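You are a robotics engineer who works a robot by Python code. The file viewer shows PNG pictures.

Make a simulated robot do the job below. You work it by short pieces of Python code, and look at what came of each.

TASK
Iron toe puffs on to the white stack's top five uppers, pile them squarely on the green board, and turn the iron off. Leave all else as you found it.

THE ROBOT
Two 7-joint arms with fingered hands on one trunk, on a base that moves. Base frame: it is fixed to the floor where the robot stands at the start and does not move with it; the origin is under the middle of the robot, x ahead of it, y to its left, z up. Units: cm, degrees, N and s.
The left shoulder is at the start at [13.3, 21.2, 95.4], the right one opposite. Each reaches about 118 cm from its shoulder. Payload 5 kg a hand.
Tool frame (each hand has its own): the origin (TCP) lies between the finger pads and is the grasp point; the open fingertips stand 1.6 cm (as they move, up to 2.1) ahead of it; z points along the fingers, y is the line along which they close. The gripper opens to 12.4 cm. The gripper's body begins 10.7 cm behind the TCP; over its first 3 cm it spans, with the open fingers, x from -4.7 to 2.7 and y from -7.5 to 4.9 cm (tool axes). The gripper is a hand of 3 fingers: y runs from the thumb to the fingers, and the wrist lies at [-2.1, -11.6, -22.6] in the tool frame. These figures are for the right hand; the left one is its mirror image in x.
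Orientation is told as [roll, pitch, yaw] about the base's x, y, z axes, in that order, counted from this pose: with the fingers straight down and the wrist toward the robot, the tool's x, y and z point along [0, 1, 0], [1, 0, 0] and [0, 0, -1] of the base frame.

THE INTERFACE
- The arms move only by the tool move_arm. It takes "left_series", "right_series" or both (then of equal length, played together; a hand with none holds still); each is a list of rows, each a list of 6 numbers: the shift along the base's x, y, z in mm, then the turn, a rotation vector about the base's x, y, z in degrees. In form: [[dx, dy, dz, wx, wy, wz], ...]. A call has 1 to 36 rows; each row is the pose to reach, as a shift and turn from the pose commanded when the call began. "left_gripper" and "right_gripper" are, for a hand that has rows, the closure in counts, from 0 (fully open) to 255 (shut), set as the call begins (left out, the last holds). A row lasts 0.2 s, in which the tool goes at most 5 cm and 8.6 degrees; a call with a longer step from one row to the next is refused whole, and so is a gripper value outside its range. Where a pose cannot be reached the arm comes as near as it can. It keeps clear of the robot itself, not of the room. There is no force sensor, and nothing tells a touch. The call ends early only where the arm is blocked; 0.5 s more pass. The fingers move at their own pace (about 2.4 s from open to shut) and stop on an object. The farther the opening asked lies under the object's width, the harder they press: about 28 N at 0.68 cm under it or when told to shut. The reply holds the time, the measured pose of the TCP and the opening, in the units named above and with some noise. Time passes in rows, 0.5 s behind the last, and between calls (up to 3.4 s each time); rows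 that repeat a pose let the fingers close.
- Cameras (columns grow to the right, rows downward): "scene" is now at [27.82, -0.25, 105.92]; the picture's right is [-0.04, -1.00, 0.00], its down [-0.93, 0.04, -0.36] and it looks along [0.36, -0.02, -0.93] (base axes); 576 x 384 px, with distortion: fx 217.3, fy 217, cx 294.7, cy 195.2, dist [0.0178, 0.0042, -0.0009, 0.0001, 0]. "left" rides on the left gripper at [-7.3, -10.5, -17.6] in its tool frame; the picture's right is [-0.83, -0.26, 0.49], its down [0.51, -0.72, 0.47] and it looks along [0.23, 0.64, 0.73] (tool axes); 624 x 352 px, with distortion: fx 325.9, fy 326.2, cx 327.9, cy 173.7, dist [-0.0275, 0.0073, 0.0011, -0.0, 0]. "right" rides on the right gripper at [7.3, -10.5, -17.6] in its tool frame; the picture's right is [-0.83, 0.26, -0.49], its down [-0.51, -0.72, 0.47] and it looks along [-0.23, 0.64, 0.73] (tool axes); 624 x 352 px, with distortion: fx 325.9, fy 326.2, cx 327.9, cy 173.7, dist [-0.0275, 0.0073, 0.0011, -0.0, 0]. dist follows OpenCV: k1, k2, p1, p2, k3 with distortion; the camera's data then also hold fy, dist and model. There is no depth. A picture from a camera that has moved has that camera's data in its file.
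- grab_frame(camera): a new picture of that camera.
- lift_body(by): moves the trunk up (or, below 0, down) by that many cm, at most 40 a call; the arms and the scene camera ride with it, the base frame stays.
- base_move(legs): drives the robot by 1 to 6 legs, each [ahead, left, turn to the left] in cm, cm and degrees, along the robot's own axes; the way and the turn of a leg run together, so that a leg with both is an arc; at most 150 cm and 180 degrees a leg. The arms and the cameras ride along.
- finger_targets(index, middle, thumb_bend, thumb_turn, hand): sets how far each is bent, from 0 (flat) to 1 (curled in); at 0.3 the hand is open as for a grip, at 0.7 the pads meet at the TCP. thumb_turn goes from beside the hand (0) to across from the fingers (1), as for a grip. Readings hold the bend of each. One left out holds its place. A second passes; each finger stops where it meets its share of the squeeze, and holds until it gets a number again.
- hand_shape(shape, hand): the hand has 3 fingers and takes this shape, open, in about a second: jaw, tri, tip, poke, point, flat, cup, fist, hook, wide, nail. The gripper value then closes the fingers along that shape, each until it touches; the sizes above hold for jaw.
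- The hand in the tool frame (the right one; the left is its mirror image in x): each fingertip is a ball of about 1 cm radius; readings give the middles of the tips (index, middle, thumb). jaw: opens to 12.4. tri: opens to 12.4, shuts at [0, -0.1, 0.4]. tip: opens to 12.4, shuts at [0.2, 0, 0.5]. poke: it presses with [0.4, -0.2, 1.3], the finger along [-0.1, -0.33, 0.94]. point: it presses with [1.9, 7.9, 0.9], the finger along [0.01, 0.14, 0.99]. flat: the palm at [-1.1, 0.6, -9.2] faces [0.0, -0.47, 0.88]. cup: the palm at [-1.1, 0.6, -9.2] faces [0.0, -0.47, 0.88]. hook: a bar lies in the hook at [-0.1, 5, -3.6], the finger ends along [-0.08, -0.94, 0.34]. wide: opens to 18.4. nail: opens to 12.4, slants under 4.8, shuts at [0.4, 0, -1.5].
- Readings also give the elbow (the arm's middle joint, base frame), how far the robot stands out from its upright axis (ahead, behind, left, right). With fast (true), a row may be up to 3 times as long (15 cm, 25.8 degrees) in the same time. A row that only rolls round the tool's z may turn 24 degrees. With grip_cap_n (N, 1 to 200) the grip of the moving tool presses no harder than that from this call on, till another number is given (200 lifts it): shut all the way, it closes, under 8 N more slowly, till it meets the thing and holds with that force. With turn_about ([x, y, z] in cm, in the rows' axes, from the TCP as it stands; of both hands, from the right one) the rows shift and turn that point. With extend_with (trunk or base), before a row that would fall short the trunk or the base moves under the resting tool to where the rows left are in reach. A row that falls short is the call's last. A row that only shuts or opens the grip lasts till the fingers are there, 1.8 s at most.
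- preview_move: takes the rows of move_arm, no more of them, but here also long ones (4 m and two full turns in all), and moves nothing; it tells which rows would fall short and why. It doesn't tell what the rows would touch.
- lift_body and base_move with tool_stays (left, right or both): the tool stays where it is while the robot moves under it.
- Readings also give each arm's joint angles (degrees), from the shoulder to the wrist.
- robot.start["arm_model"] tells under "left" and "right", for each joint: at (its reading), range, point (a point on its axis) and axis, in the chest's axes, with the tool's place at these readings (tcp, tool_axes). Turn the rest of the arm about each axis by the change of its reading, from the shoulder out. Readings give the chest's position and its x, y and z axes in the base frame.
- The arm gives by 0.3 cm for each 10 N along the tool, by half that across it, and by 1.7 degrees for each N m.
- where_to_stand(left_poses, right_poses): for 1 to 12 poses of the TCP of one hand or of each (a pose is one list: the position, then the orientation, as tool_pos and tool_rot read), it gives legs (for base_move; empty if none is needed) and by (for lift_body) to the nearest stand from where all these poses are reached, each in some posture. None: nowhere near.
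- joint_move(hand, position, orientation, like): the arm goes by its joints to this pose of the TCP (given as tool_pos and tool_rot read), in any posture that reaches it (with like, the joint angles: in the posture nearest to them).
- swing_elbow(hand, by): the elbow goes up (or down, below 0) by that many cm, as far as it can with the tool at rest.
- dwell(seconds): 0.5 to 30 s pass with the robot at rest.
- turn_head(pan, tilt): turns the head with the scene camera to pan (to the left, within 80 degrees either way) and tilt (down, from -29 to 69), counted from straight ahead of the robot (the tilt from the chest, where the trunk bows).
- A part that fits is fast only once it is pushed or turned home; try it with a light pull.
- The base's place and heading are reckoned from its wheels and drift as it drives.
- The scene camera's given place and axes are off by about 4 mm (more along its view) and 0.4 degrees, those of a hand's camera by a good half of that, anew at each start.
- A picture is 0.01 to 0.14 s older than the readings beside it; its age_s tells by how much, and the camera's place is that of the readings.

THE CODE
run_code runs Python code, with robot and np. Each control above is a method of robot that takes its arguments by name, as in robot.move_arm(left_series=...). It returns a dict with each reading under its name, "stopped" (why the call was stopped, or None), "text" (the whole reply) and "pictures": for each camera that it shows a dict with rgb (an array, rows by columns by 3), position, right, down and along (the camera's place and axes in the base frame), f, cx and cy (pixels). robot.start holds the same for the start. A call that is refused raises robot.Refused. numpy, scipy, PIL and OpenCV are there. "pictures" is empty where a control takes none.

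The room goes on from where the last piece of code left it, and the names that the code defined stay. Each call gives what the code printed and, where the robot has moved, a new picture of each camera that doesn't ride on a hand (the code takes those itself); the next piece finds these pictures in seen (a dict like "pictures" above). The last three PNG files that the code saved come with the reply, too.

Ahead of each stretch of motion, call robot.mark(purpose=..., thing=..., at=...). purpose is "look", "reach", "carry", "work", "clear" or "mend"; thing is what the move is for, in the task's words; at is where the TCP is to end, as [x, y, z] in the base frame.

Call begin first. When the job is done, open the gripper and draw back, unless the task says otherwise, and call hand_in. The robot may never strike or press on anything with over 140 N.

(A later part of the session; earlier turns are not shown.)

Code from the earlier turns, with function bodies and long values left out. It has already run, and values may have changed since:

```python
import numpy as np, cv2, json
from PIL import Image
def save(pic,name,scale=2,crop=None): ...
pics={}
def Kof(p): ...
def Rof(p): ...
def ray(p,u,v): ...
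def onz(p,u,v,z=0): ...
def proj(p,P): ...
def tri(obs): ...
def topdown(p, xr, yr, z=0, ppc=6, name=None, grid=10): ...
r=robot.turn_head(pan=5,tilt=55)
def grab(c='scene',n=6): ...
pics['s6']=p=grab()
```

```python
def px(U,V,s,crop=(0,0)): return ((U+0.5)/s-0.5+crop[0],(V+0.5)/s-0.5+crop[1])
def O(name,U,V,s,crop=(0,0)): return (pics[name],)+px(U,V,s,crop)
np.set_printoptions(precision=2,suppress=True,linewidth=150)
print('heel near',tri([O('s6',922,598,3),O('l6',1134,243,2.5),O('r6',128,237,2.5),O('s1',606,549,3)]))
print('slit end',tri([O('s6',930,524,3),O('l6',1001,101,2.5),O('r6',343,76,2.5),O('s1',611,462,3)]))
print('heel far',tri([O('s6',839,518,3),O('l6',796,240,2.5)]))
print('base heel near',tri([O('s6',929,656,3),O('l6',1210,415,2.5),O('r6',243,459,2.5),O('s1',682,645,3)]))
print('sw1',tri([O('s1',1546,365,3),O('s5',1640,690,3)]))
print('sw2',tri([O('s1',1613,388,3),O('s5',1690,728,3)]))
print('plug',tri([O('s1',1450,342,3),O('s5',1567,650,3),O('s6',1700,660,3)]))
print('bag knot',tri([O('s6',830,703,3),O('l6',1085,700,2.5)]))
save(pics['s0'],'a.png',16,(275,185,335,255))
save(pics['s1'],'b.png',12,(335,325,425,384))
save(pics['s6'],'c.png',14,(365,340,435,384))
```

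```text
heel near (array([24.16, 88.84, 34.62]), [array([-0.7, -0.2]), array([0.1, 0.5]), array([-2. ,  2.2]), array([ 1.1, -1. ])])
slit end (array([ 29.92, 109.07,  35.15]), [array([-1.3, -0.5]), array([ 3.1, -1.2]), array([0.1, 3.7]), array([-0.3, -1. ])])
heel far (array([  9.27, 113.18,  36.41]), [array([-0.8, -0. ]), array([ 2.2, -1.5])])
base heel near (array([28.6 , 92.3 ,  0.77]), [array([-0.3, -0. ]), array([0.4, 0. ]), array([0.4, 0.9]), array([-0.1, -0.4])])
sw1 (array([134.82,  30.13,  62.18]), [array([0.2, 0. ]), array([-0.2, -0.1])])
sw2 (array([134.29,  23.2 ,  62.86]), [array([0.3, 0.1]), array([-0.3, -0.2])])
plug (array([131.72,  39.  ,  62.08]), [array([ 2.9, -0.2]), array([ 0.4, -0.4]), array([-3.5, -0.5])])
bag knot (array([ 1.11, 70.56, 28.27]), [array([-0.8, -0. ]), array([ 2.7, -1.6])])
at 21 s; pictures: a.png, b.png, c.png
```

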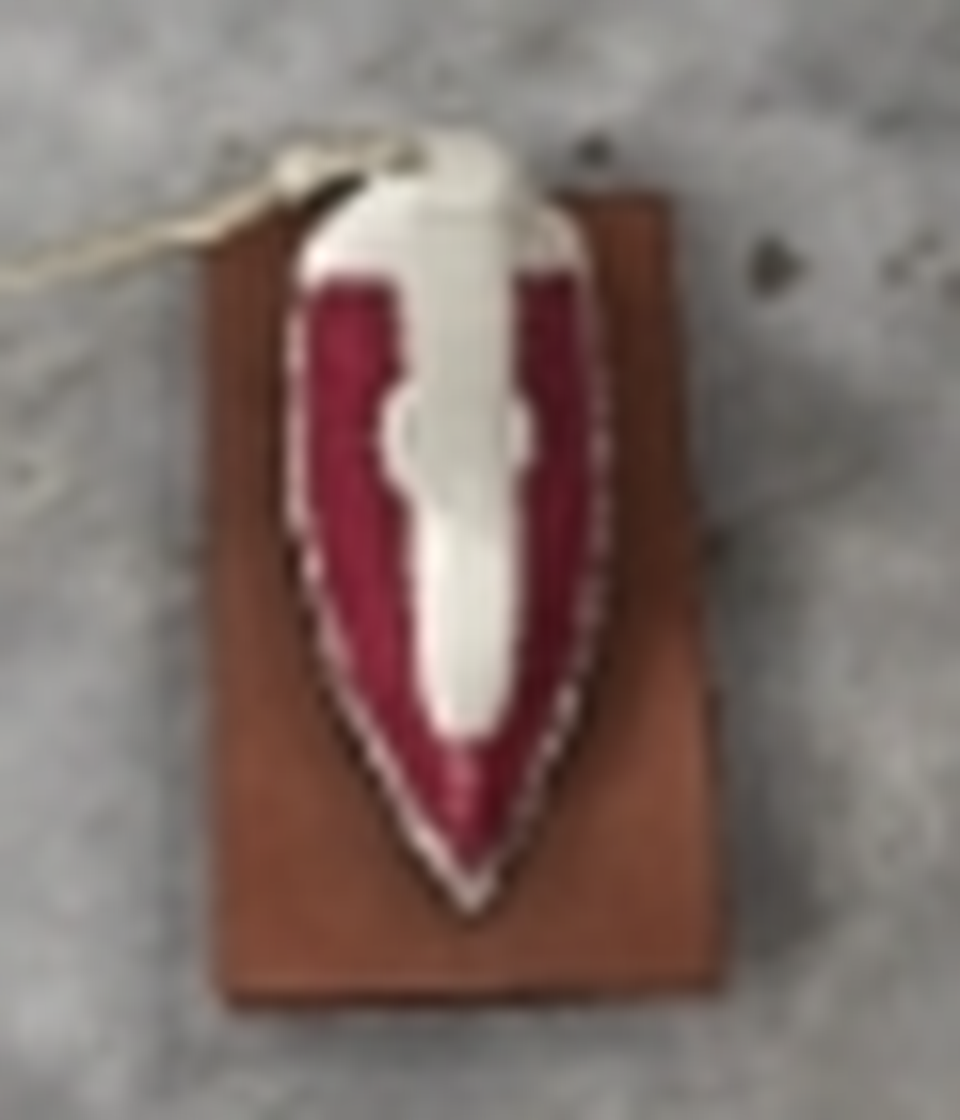

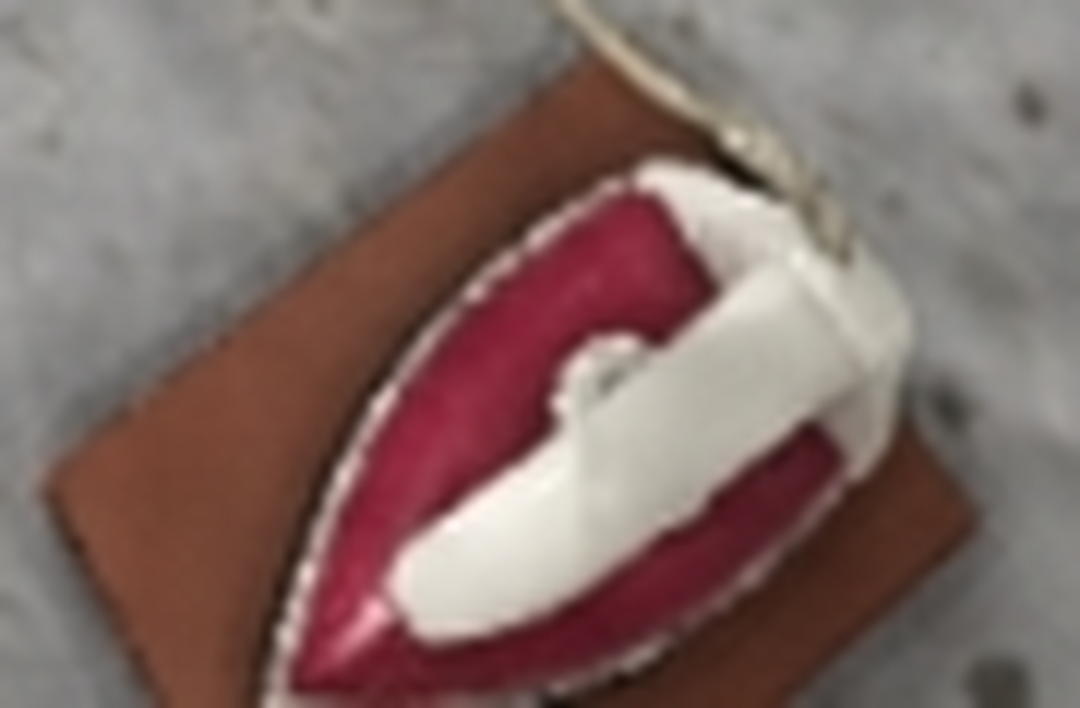

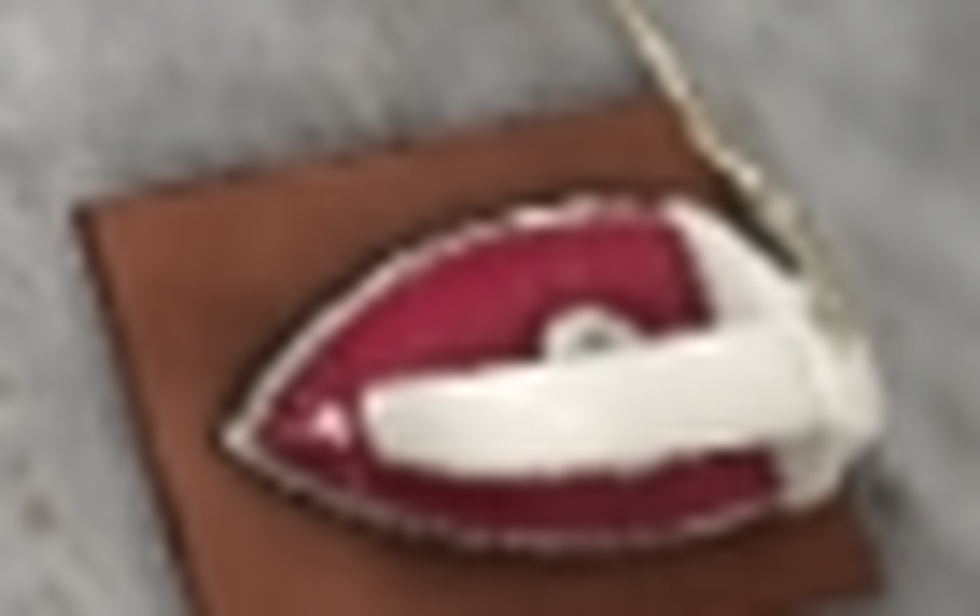

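```python
from scipy.spatial.transform import Rotation as Rot, Slerp
R0=np.array([[0,1,0],[1,0,0],[0,0,-1.]]).T
def rpy2R(r): return Rot.from_euler('xyz',r,degrees=True).as_matrix()@R0
def R2rpy(R): return Rot.from_matrix(R@R0.T).as_euler('xyz',degrees=True)
def state():
    r=robot.grab_frame(camera='scene'); return r
s=state(); print([k for k in s.keys()])
L=[[-30,36,3,0,0,150],[38,113,36,0,0,60],[20,93,35,0,0,90],[-60,102,2,0,0,90]]
Rr=[[38,113,47,0,0,31],[57,-5,12,0,0,90]]
for a,b in [(L,Rr),(L,Rr[:1]),(L[:3],Rr)]:
    try: print(robot.where_to_stand(left_poses=a,right_poses=b))
    except Exception as e: print(e)
```

```text
['stopped', 'text', 'taken', 'pictures']
{'stopped': None, 'text': 'legs: None\nby: None', 'legs': None, 'by': None, 'pictures': {}}
{'stopped': None, 'text': 'legs: [[90.0, 52.5, 0.0], [0.0, 0.0, 90.0]]\nby: -50.0', 'legs': [[90.0, 52.5, 0.0], [0.0, 0.0, 90.0]], 'by': -50.0, 'pictures': {}}
{'stopped': None, 'text': 'legs: [[37.5, -22.5, 0.0]]\nby: -50.0', 'legs': [[37.5, -22.5, 0.0]], 'by': -50.0, 'pictures': {}}
at 21 s; pictures: scene
```

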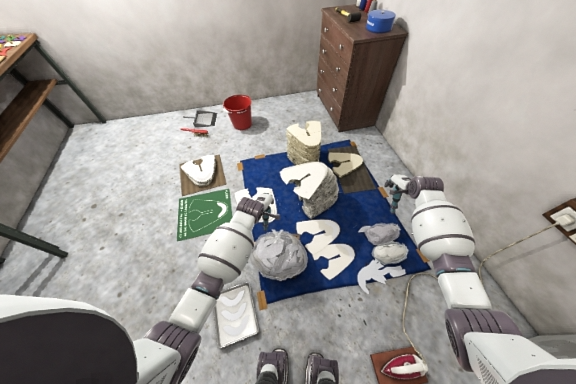

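```python
from scipy.optimize import least_squares
AM=robot.start['arm_model']
last=r  # last reading with state (turn_head)
def fk(hand,q,full=False):
    m=AM[hand]; R=np.eye(3); t=np.zeros(3); pts=[]
    for i in range(7):
        p=np.array(m['point'][i]); a=np.array(m['axis'][i]); a=a/np.linalg.norm(a)
        pts.append(R@p+t)
        Ri=Rot.from_rotvec(a*np.radians(q[i]-m['at'][i])).as_matrix()
        t=t+R@(p-Ri@p); R=R@Ri
    P=R@np.array(m['tcp'])+t; Rt=R@np.array(m['tool_axes']).T
    return (P,Rt,np.array(pts)) if full else (P,Rt)
def chest_of(r): return np.array(r['chest position']),np.array(r['chest axes']).T
cp,cR=chest_of(last)
for h in ['left','right']:
    P,Rt=fk(h,last[h+'_joint angles']); print(cR@P+cp,last[h+'_tool_pos'],R2rpy(cR@Rt),last[h+'_tool_rot'])
def chest_model(x,y,hd,z):
    pitch=np.interp(z,[82,96.78,137.05],[52,42.8,10.07]); cx=np.interp(z,[82,96.78,137.05],[15,11.9,-0.36])
    Rz=Rot.from_euler('z',hd,degrees=True).as_matrix()
    return np.array([x,y,0])+Rz@np.array([cx,0,z]), Rz@Rot.from_euler('y',pitch,degrees=True).as_matrix()
def ik(hand,P,R,chest,q0=None,w=0.002):
    cp,cR=chest; Pc=cR.T@(np.array(P,float)-cp); Rc=cR.T@R
    rg=np.array(AM[hand]['range']); q0=np.array(AM[hand]['at'] if q0 is None else q0,float)
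    def f(q):
        p,Rt=fk(hand,q)
        return np.r_[p-Pc,Rot.from_matrix(Rt@Rc.T).as_rotvec()*30,(q-q0)*w]
    s=least_squares(f,np.clip(q0,rg[:,0]+4,rg[:,1]-4),bounds=(rg[:,0]+3,rg[:,1]-3),max_nfev=60)
    return s.x,np.linalg.norm(s.fun[:3]),np.degrees(np.linalg.norm(s.fun[3:6])/30)
for st in [(5,22,90,85),(0,22,100,85),(20,25,90,85)]:
    ch=chest_model(*st); print(st)
    for h,ps in [('left',L),('right',Rr)]:
        for q in ps:
            s=ik(h,q[:3],rpy2R(q[3:]),ch); print(' ',h,q,np.round(s[0]),round(s[1],1),round(s[2],1))
```

```text
[-1.86 65.74 62.25] [-1.8, 65.76, 62.22] [-0.04 -0.13 74.67] [0.0, -0.1, 74.7]
[55.43 60.95 68.58] [55.54, 60.84, 68.65] [ 0.09 -0.05 74.79] [0.1, 0.0, 74.7]
(5, 22, 90, 85)
  left [-30, 36, 3, 0, 0, 150] [ -6. -20.  23. 110. -28. -23.  56.] 0.0 0.0
  left [38, 113, 36, 0, 0, 60] [ 95. -19. -38.  55.   7. -65.  14.] 0.0 0.0
  left [20, 93, 35, 0, 0, 90] [ 60. -11. -35. 106. -23. -89.  30.] 0.0 0.0
  left [-60, 102, 2, 0, 0, 90] [ 79.  28.  14.  24.  56. -36. -61.] 0.0 0.0
  right [38, 113, 47, 0, 0, 31] [  85.    4.   -1.   92.  -27. -104.   46.] 0.0 0.0
  right [57, -5, 12, 0, 0, 90] [  -9.   -7.   71.   68.  103.  -75. -121.] 0.0 0.0
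(0, 22, 100, 85)
  left [-30, 36, 3, 0, 0, 150] [ -6. -20.  14. 111. -39. -23.  58.] 0.0 0.0
  left [38, 113, 36, 0, 0, 60] [116. -20. -90.  49.  43. -46.  42.] 4.2 5.1
  left [20, 93, 35, 0, 0, 90] [ 63. -20. -47.  94. -26. -86.  33.] 0.0 0.0
  left [-60, 102, 2, 0, 0, 90] [ 81.  20.  -3.  32.  49. -34. -46.] 0.0 0.0
  right [38, 113, 47, 0, 0, 31] [  79.   17.   11.   97.  -20. -104.   44.] 0.0 0.0
  right [57, -5, 12, 0, 0, 90] [  -3.   -4.   88.   51.   96.  -84. -125.] 0.0 0.0
(20, 25, 90, 85)
  left [-30, 36, 3, 0, 0, 150] [ -4.  -8.  33. 104.  -2. -23.  41.] 0.0 0.0
  left [38, 113, 36, 0, 0, 60] [ 83.  -8. -31.  80.   8. -75.   4.] 0.0 0.0
  left [20, 93, 35, 0, 0, 90] [ 54.   1. -27. 121. -13. -90.  23.] 0.0 0.0
  left [-60, 102, 2, 0, 0, 90] [ 85.  37.   4.   9.  79. -34. -80.] 4.6 4.7
  right [38, 113, 47, 0, 0, 31] [  82.   -6.   -8.   96.  -37. -109.   51.] 0.0 0.0
  right [57, -5, 12, 0, 0, 90] [-36.  17.  -1.  75.  13.  48.   5.] 0.0 0.0
at 21 s; pictures: none, as the robot has not moved
```

```python
def tool_of(r,h): return np.array(r[h+'_tool_pos'],float),rpy2R(r[h+'_tool_rot'])
CAM={}
for h,pn in [('left','l6'),('right','r6')]:
    P,R=tool_of(last,h); p=pics[pn]
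    CAM[h]=(R.T@(p['position']-P),Rof(p)@R); print(CAM[h])
def camat(h,P,R):
    p=dict(pics['l6']); t,Rc=CAM[h]; A=Rc@R.T
    p['position']=np.array(P)+R@t; p['right'],p['down'],p['along']=A; return p
board=np.array([[-33,135,0],[-31,93,0],[-72,92,0],[-75,132,0]],float)
ch=chest_of(last)
for pose in [[-45,70,55,0,0,130],[-45,70,55,0,0,140],[-50,70,52,0,10,135],[-48,72,50,0,12,130],[-40,70,50,0,10,140]]:
    R=rpy2R(pose[3:]); c=camat('left',pose[:3],R); s=ik('left',pose[:3],R,ch,last['left_joint angles'])
    print(pose,c['position'],np.round(proj(c,board)).tolist(),np.round(s[0]),round(s[1],1))
```

```text
(array([ -7.17, -10.45, -17.56]), array([[-0.83, -0.26,  0.49],
       [ 0.51, -0.72,  0.47],
       [ 0.23,  0.64,  0.73]]))
(array([  7.25, -10.29, -17.69]), array([[-0.83,  0.26, -0.49],
       [-0.51, -0.72,  0.47],
       [-0.23,  0.64,  0.73]]))
[-45, 70, 55, 0, 0, 130] [-32.79  66.6   72.56] [[571.0, 66.0], [569.0, 233.0], [376.0, 208.0], [403.0, 88.0]] [ 15.  19.  14.  65. -10. -47.  48.] 0.0
[-45, 70, 55, 0, 0, 140] [-32.39  68.78  72.56] [[633.0, 71.0], [593.0, 251.0], [395.0, 195.0], [443.0, 74.0]] [ 16.  18.  14.  64. -17. -52.  60.] 0.0
[-50, 70, 52, 0, 10, 135] [-39.81  69.95  71.11] [[604.0, 14.0], [580.0, 200.0], [376.0, 163.0], [412.0, 29.0]] [ 22.  25.  11.  50.   4. -48.  45.] 0.0
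[-48, 72, 50, 0, 12, 130] [-38.28  71.58  69.35] [[559.0, 3.0], [550.0, 187.0], [351.0, 166.0], [376.0, 29.0]] [ 28.  26.   6.  39.   8. -43.  39.] 0.0
[-40, 70, 50, 0, 10, 140] [-29.84  70.84  69.11] [[581.0, 11.0], [530.0, 191.0], [349.0, 145.0], [398.0, 16.0]] [ 22.  18.   9.  53.  -8. -52.  58.] 0.0
at 21 s; pictures: none, as the robot has not moved
```

```python
CMD={h:tool_of(last,h) for h in ['left','right']}
def pose(x,y,z,r=0,p=0,yw=0): return (np.array([x,y,z],float),rpy2R([r,p,yw]))
def path_rows(start,wps,v=4.0,w=7.0,n=None,blend=3.0,ease=True):
    """poses along start->wps; v cm/row, w deg/row peak; corners rounded"""
    ps=[start]+list(wps); cost=[0]
    for a,b in zip(ps[:-1],ps[1:]):
        cost.append(cost[-1]+max(np.linalg.norm(b[0]-a[0])/v,np.degrees(Rot.from_matrix(b[1]@a[1].T).magnitude())/w,1e-6))
    cost=np.array(cost); T=cost[-1]; Ps=np.array([p[0] for p in ps]); sl=Slerp(cost,Rot.from_matrix(np.array([p[1] for p in ps])))
    ramp=min(1.5,T) if ease else 0
    N=n or max(1,int(np.ceil(T+ramp)))
    tt=np.linspace(0,1,400); fr=min(0.5,ramp/(T+ramp)) if ease else 0
    vel=np.minimum(1,np.minimum(tt,1-tt)/fr) if fr>0 else np.ones_like(tt)
    S=np.r_[0,np.cumsum((vel[1:]+vel[:-1])/2)]; S/=S[-1]
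    out=[]
    for k in range(1,N+1):
        s=np.interp(k/N,tt,S)*T; b=min(blend/v,s,T-s) if len(ps)>2 else 0
        ss=np.clip(s+np.linspace(-b,b,9),0,T)
        P=np.array([np.interp(ss,cost,Ps[:,i]).mean() for i in range(3)])
        out.append((P,sl(ss).mean().as_matrix()))
    return out
def rel(c,p): return [float(x) for x in np.r_[(p[0]-c[0])*10,Rot.from_matrix(p[1]@c[1].T).as_rotvec(degrees=True)]]
def brief(r):
    for h in ['left','right']:
        print(h,r[h+'_tool_pos'],r[h+'_tool_rot'],'w',r[h+'_gripper_width'],'q',r[h+'_joint angles'],'cmd-err',np.round(np.array(r[h+'_tool_pos'])-CMD[h][0],2))
    print('t',r['clock'],'base',r['robot x, y, heading'],'chest',r['chest position'],'stopped',r['stopped'])
def play(left=None,right=None,lg=None,rg=None,quiet=False,**kw):
    global last
    seq={'left':left,'right':right}; N=max(len(s) for s in seq.values() if s)
    for h in seq:
        if seq[h]: seq[h]=list(seq[h])+[seq[h][-1]]*(N-len(seq[h]))
    i=0
    while i<N:
        j=min(N,i+36); a=dict(kw)
        for h,g in [('left',lg),('right',rg)]:
            if seq[h]:
                a[h+'_series']=[rel(CMD[h],p) for p in seq[h][i:j]]
                if g is not None and i==0: a[h+'_gripper']=int(g)
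        last=robot.move_arm(**a)
        if last['stopped']:
            print('STOPPED',last['stopped'])
            for h in seq:
                if seq[h]: CMD[h]=tool_of(last,h)
            break
        for h in seq:
            if seq[h]: CMD[h]=seq[h][j-1]
        i=j
    if not quiet: brief(last)
    return last
def go(h,wps,g=None,hold=0,quiet=False,v=4.0,w=7.0,blend=3.0,ease=True,**kw):
    rows=path_rows(CMD[h],wps,v=v,w=w,blend=blend,ease=ease); rows+= [rows[-1]]*hold
    return play(**{h:rows,h[0]+'g':g},quiet=quiet,**kw)
robot.mark(purpose="look",thing="instructions on the green board",at=[-45,70,55])
go('left',[pose(-45,70,55,0,0,130)])
pics['l7']=p=grab('left'); pics['s7']=grab('scene')
save(p,'a.png',2.5)
im=topdown(p,(-80,-25),(85,140),0.5,20,'b.png',grid=0)
save(pics['s7'],'c.png',3)
```

```text
left [-45.04, 69.94, 55.03] [-0.1, 0.1, 129.8] w 12.38 q [15.3, 16.9, 17.7, 65.1, -10.9, -46.2, 44.6] cmd-err [-0.04 -0.06  0.03]
right [55.55, 60.84, 68.64] [0.1, 0.0, 74.7] w 12.38 q [26.7, 22.1, -7.2, 74.2, 22.8, -52.1, 0.7] cmd-err [ 0.01  0.   -0.01]
t 23.6 base [-0.15, 0.15, 74.6] chest [-0.16, -0.35, 137.05] stopped None
at 24 s; pictures: scene, a.png, b.png, c.png
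```

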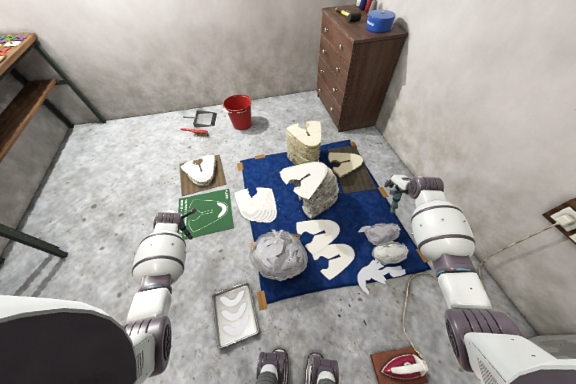

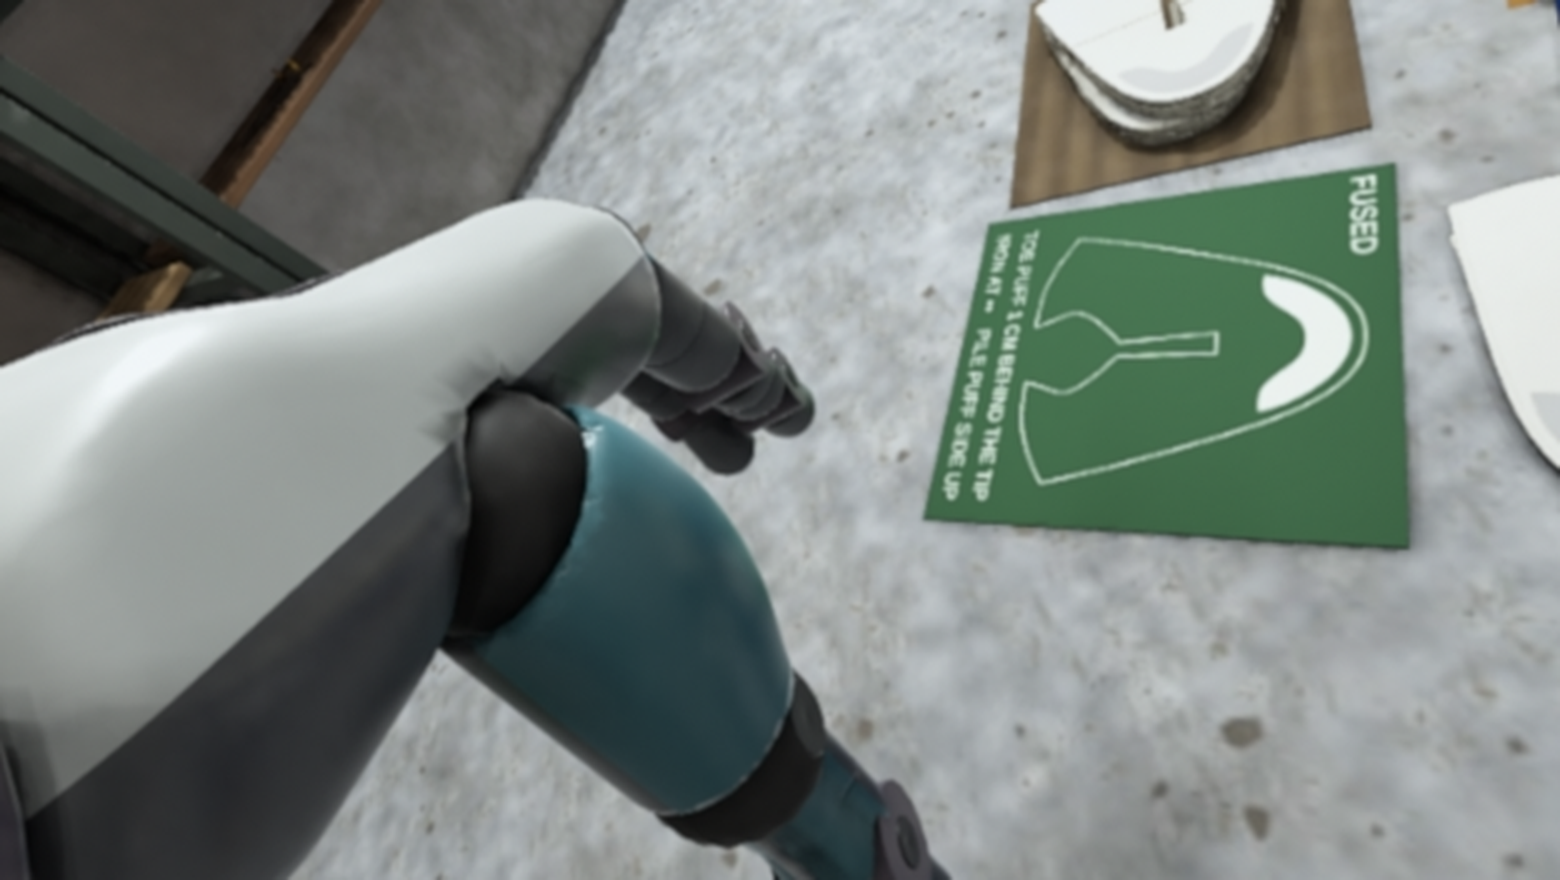

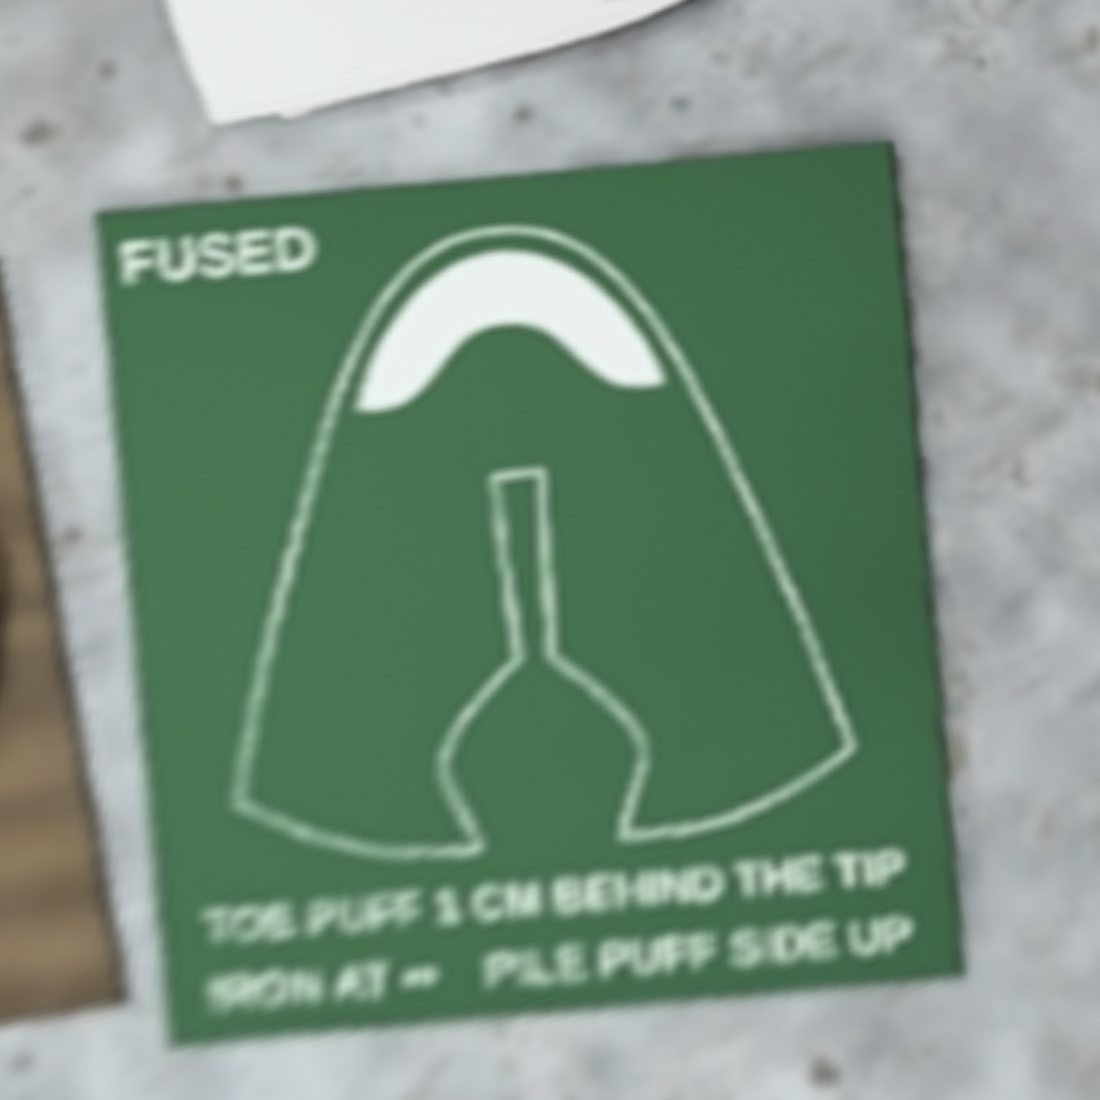

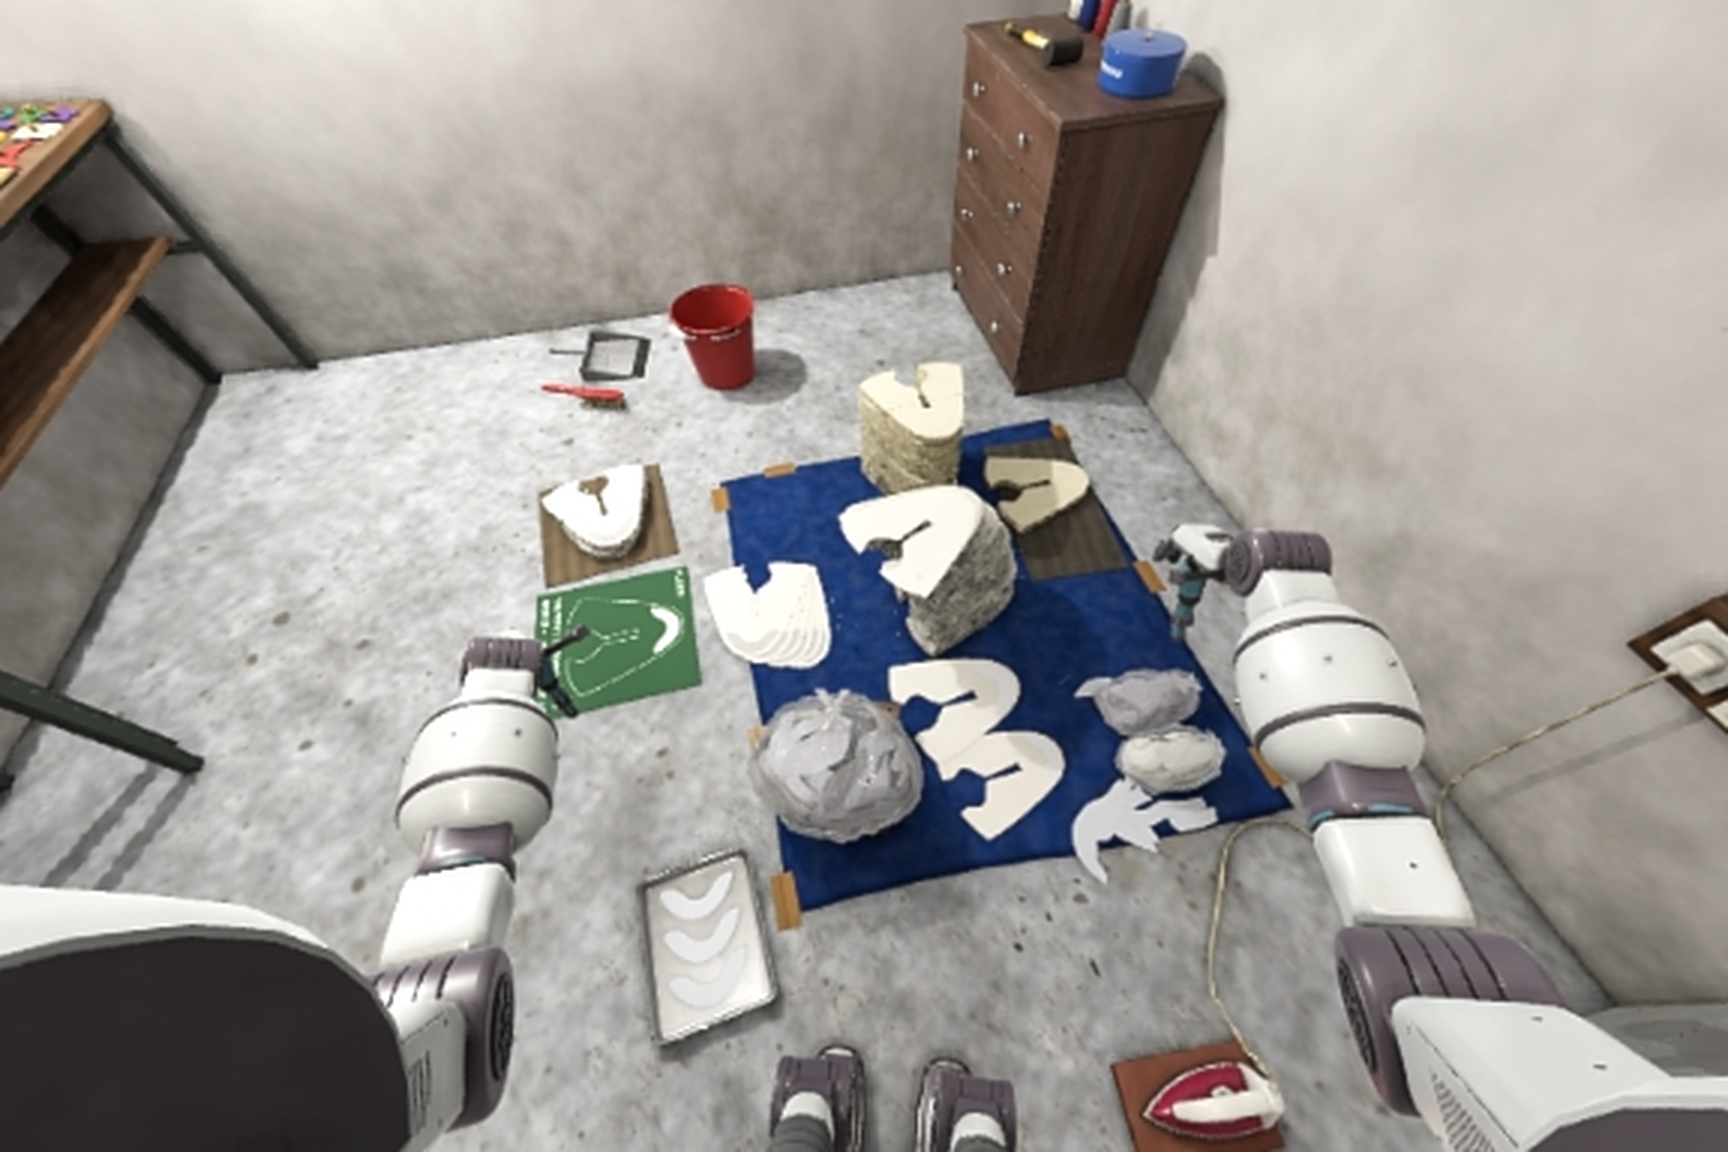

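```python
def resync():
    for h in CMD: CMD[h]=tool_of(last,h)
robot.mark(purpose="reach",thing="toe puffs in the tray and the iron",at=[-45,70,15])
last=robot.lift_body(by=-40); resync(); brief(last)
ch=chest_of(last)
pics['s8']=p=grab('scene'); save(p,'a.png',3)
tray=np.array([[-22,51,2],[-17,22,2],[-39,20,2],[-43,49,2],[-30,36,1]],float)
for ps in [[-42,38,25,0,0,120],[-45,35,25,0,0,100],[-42,30,28,0,10,100],[-40,36,25,0,15,110]]:
    R=rpy2R(ps[3:]); c=camat('left',ps[:3],R); s=ik('left',ps[:3],R,ch,last['left_joint angles'])
    print(ps,c['position'],np.round(proj(c,tray)).tolist(),np.round(s[0]),round(s[1],1))
iron=np.array([[45,-5,3],[68,-5,3],[58,-2,7],[58,-5,13],[68,-5,13]],float)
for ps in [[45,2,25,0,0,-60],[45,2,25,0,0,-70],[47,3,24,0,0,-80],[45,0,25,0,0,-50]]:
    R=rpy2R(ps[3:]); c=camat('right',ps[:3],R); s=ik('right',ps[:3],R,ch,last['right_joint angles'])
    print(ps,c['position'],np.round(proj(c,iron)).tolist(),np.round(s[0]),round(s[1],1))
```

```text
left [-45.08, 69.91, 15.11] [0.0, 0.1, 130.0] w 12.38 q [34.5, 12.2, 26.2, 81.5, -7.1, -48.1, 37.7] cmd-err [0. 0. 0.]
right [55.64, 60.99, 28.78] [0.0, 0.1, 74.7] w 12.38 q [43.8, 26.9, -4.5, 93.8, 22.7, -55.6, 7.0] cmd-err [0. 0. 0.]
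t 28.9 base [-0.15, 0.15, 74.6] chest [3.08, 11.42, 96.76] stopped None
[-42, 38, 25, 0, 0, 120] [-30.57  32.54  42.56] [[622.0, 196.0], [886.0, 694.0], [443.0, 519.0], [421.0, 216.0], [546.0, 342.0]] [ -8.   4.  28. 119.   4. -41.  35.] 0.0
[-45, 35, 25, 0, 0, 100] [-36.13  25.95  42.56] [[564.0, 124.0], [901.0, 411.0], [540.0, 468.0], [409.0, 197.0], [558.0, 261.0]] [-22.  24.  22. 115.  12. -23.  35.] 0.0
[-42, 30, 28, 0, 10, 100] [-33.68  24.11  47.11] [[501.0, 88.0], [681.0, 287.0], [465.0, 354.0], [370.0, 155.0], [488.0, 204.0]] [-23.  17.  26. 123.  25. -38.  19.] 0.0
[-40, 36, 25, 0, 15, 110] [-31.37  33.24  44.66] [[528.0, 116.0], [678.0, 390.0], [430.0, 404.0], [367.0, 166.0], [485.0, 249.0]] [-10.  15.  25. 120.  20. -54.  26.] 0.0
[45, 2, 25, 0, 0, -60] [46.13 14.54 42.69] [[279.0, 269.0], [184.0, 130.0], [211.0, 184.0], [246.0, 149.0], [199.0, 81.0]] [  3. -20.  32. 124. -30. -87. 101.] 0.0
[45, 2, 25, 0, 0, -70] [48.29 14.15 42.69] [[273.0, 262.0], [151.0, 134.0], [190.0, 188.0], [223.0, 149.0], [160.0, 82.0]] [  7. -20.  34. 123. -30. -93. 107.] 0.0
[47, 3, 24, 0, 0, -80] [52.35 14.39 41.69] [[285.0, 257.0], [137.0, 144.0], [193.0, 198.0], [224.0, 153.0], [143.0, 90.0]] [ 14. -20.  40. 119. -30. -98. 109.] 0.0
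[45, 0, 25, 0, 0, -50] [43.94 12.54 42.69] [[270.0, 285.0], [201.0, 133.0], [215.0, 187.0], [253.0, 156.0], [219.0, 86.0]] [ -2. -20.  31. 124. -29. -78.  96.] 0.0
at 29 s; pictures: scene, a.png
```

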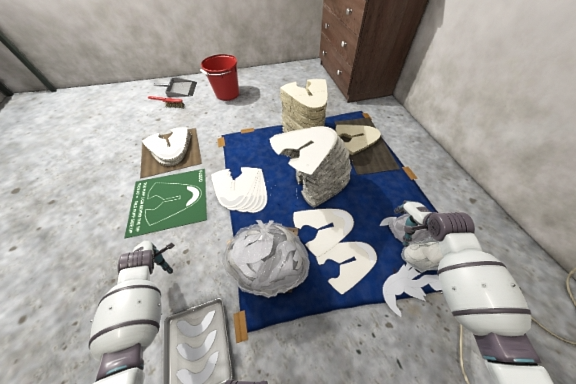

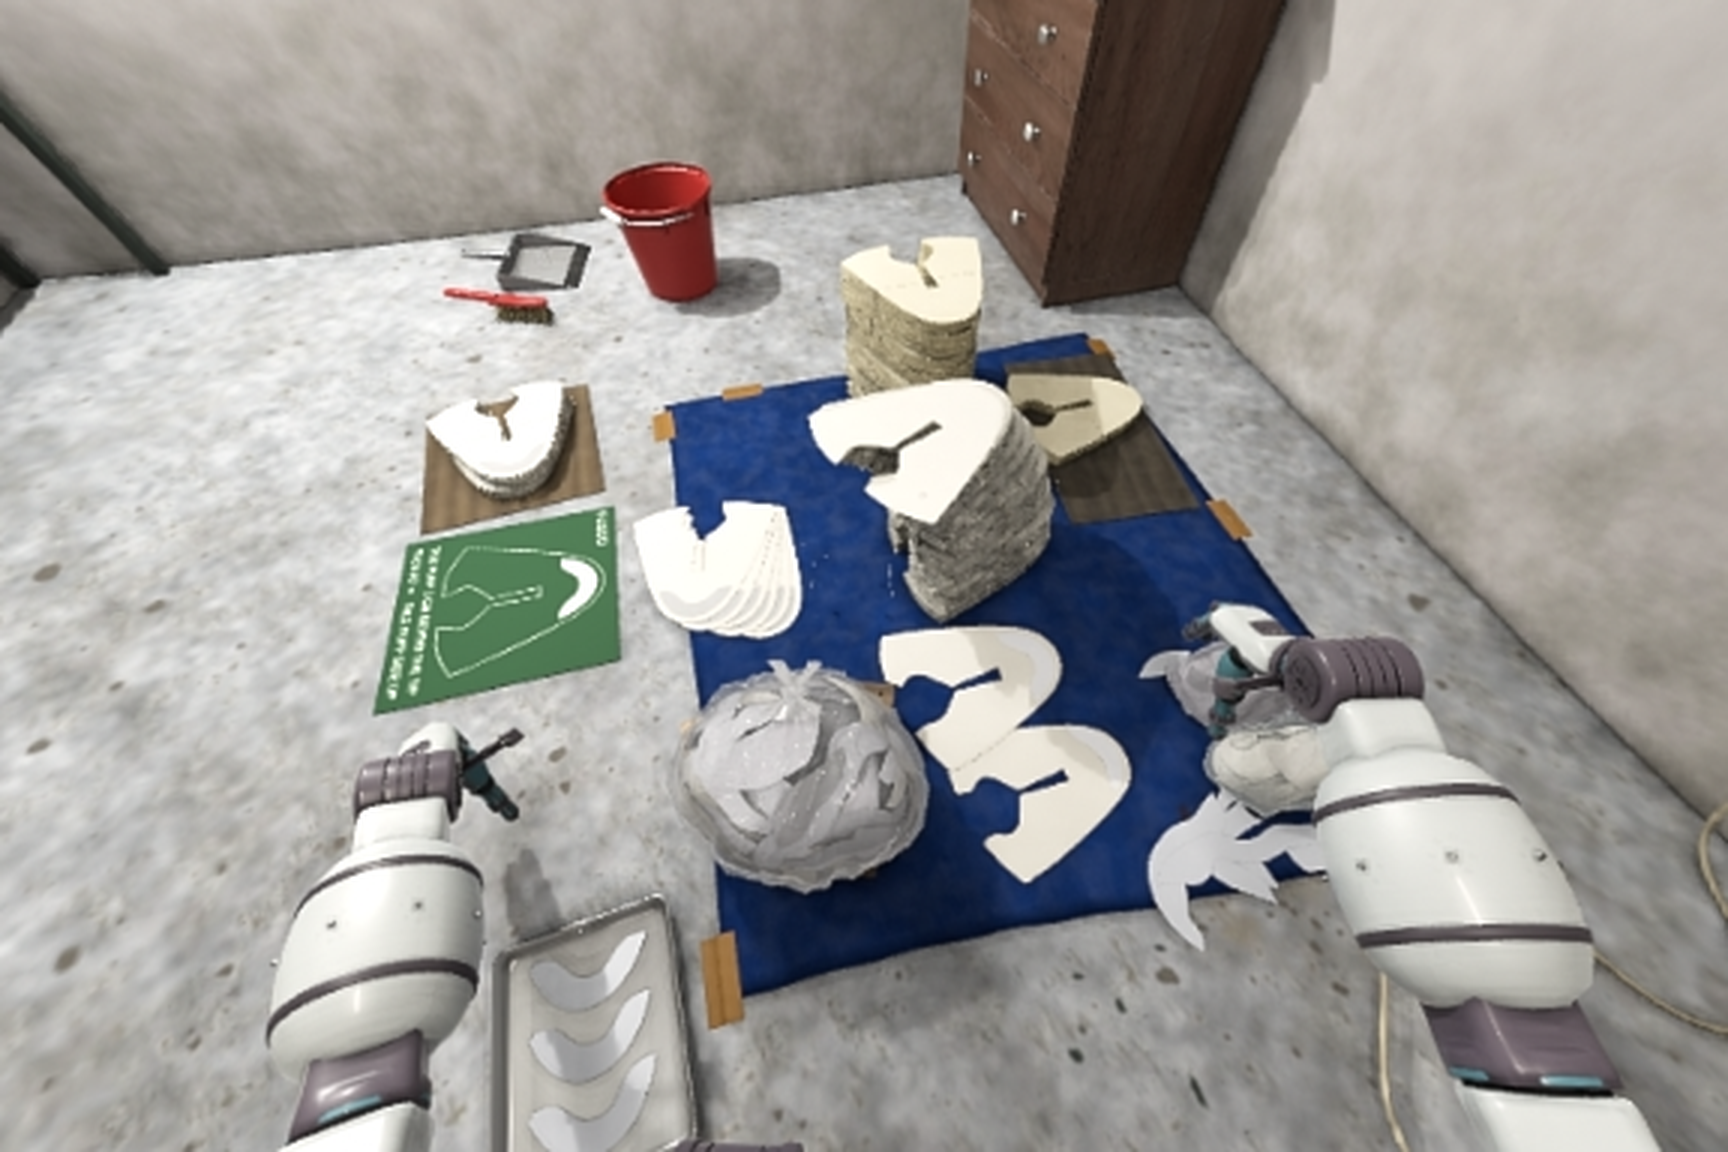

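```python
robot.mark(purpose="reach",thing="toe puffs in the tray and the iron's dial",at=[-42,32,26])
lw=[pose(-42,32,26,0,12,102)]; rw=[pose(52,30,28,0,0,10),pose(45,1,25,0,0,-55)]
rr=path_rows(CMD['right'],rw); lr=path_rows(CMD['left'],lw,n=len(rr))
print(robot.preview_move(left_series=[rel(CMD['left'],p) for p in lr],right_series=[rel(CMD['right'],p) for p in rr])['text'])
play(left=lr,right=rr)
pics['l9']=grab('left'); pics['r9']=grab('right'); pics['s9']=grab('scene')
save(pics['l9'],'a.png',2.5); save(pics['r9'],'b.png',2.5); save(pics['r9'],'c.png',7,(150,110,310,270))
```

```text
every row is in reach
left fingertips at the last pose, as now bent (base frame): [[-42.5, 38.9, 24.0], [-44.9, 38.4, 23.9], [-40.4, 25.1, 27.2]]
right fingertips at the last pose, as now bent (base frame): [[49.8, -4.4, 24.4], [47.8, -5.9, 24.3], [40.8, 6.8, 24.6]]
left [-41.99, 32.0, 25.78] [-0.1, 11.8, 102.0] w 12.38 q [-17.9, 16.1, 26.2, 119.7, 25.5, -42.5, 17.3] cmd-err [ 0.01  0.   -0.22]
right [44.87, 0.81, 24.78] [0.2, -0.2, -54.9] w 12.38 q [-10.9, 12.5, 8.2, 123.7, -13.0, -96.1, 133.2] cmd-err [-0.13 -0.19 -0.22]
t 33.9 base [-0.15, 0.15, 74.6] chest [3.17, 11.36, 96.92] stopped None
at 34 s; pictures: scene, a.png, b.png, c.png
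```

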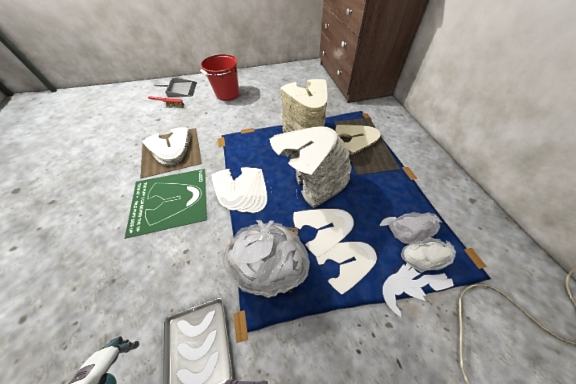

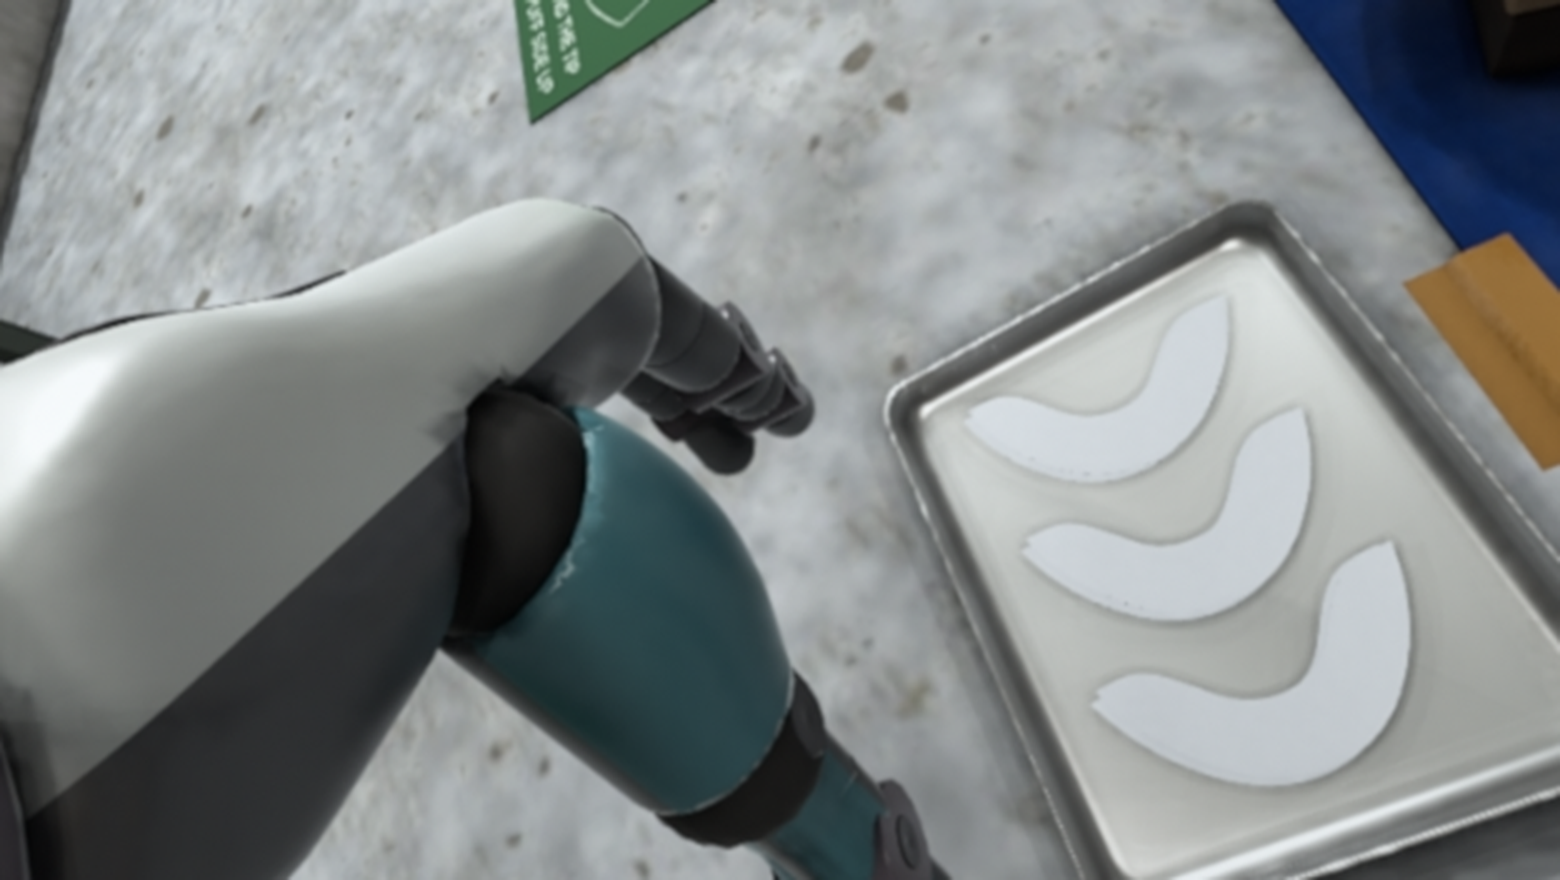

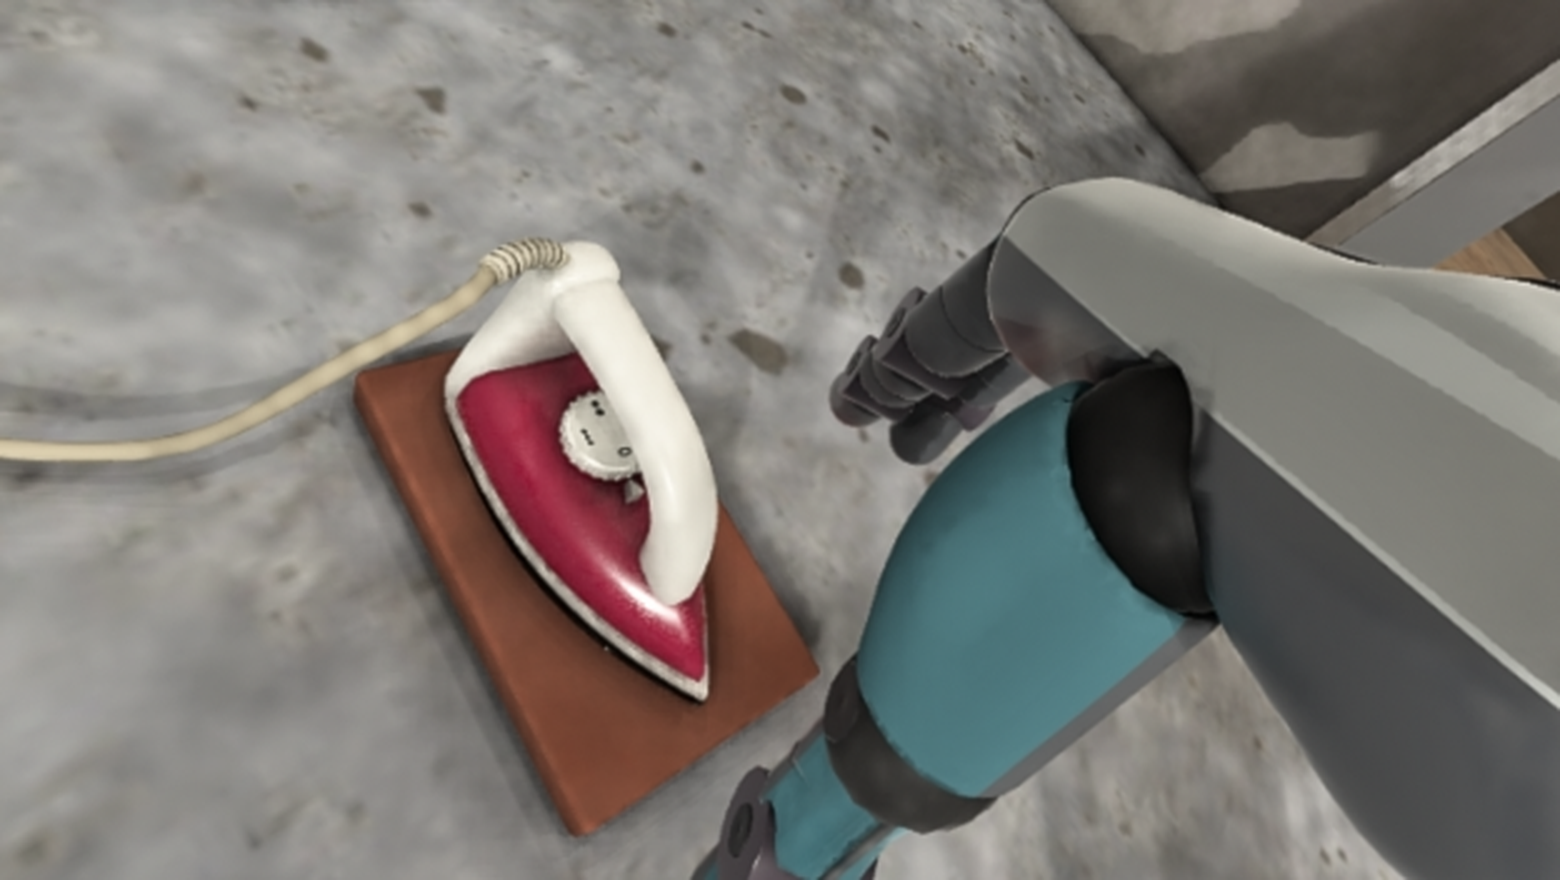

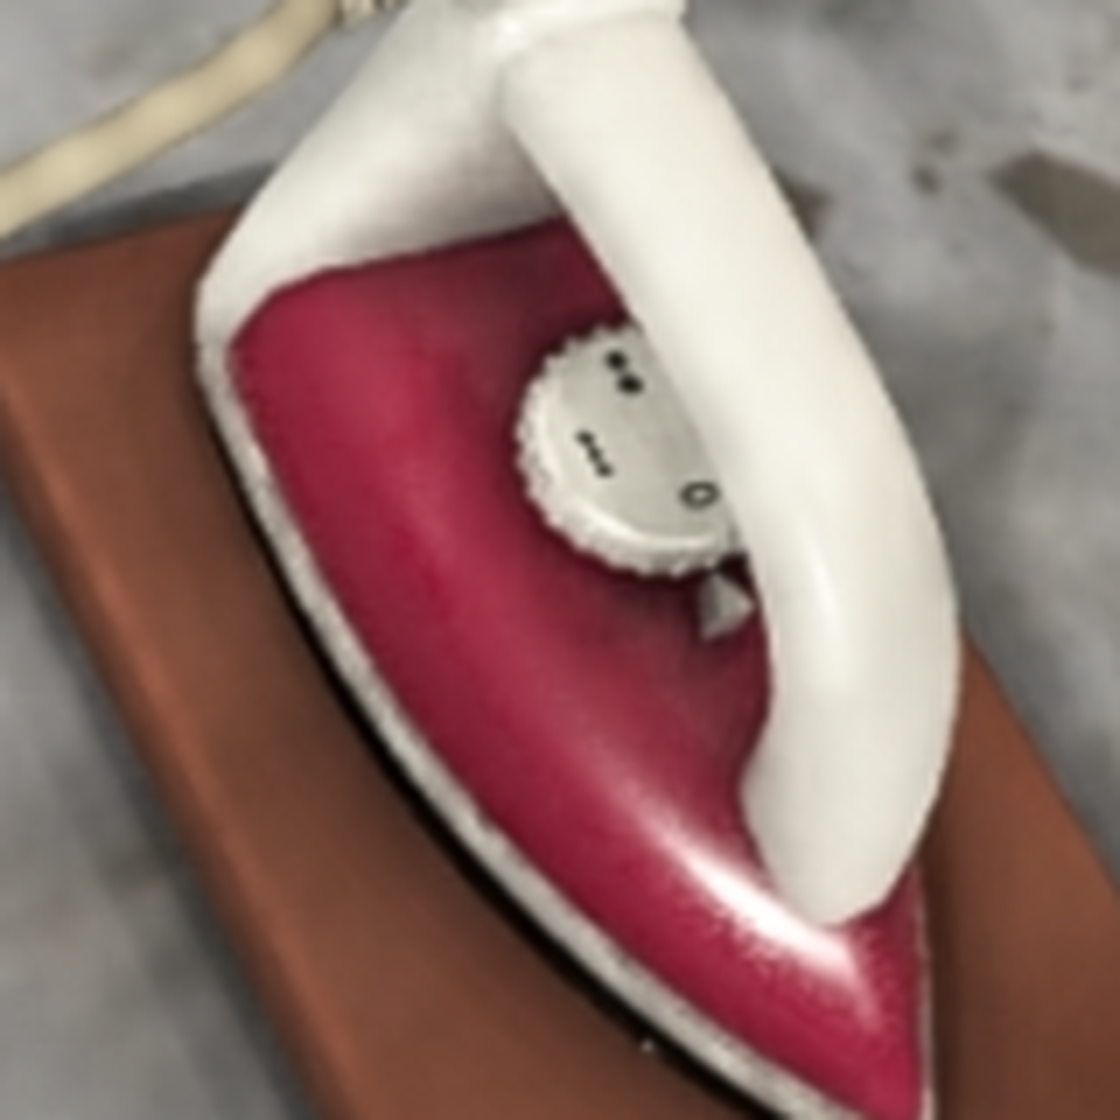

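```python
pics['l9']=p=grab('left',12)
def enh(p,name,scale,crop,lo,hi):
    im=Image.fromarray(p['rgb']).crop(crop); im=im.resize((int(im.width*scale),int(im.height*scale)),Image.BICUBIC)
    a=(np.array(im).astype(float)-lo)/(hi-lo); Image.fromarray((np.clip(a,0,1)*255).astype(np.uint8)).save(name)
enh(p,'a.png',6,(370,100,590,330),130,225)
enh(pics['s8'],'b.png',14,(165,300,235,384),100,255)
enh(pics['s9'],'c.png',14,(165,300,235,384),100,255)
```

```text
at 34 s; pictures: a.png, b.png, c.png
```

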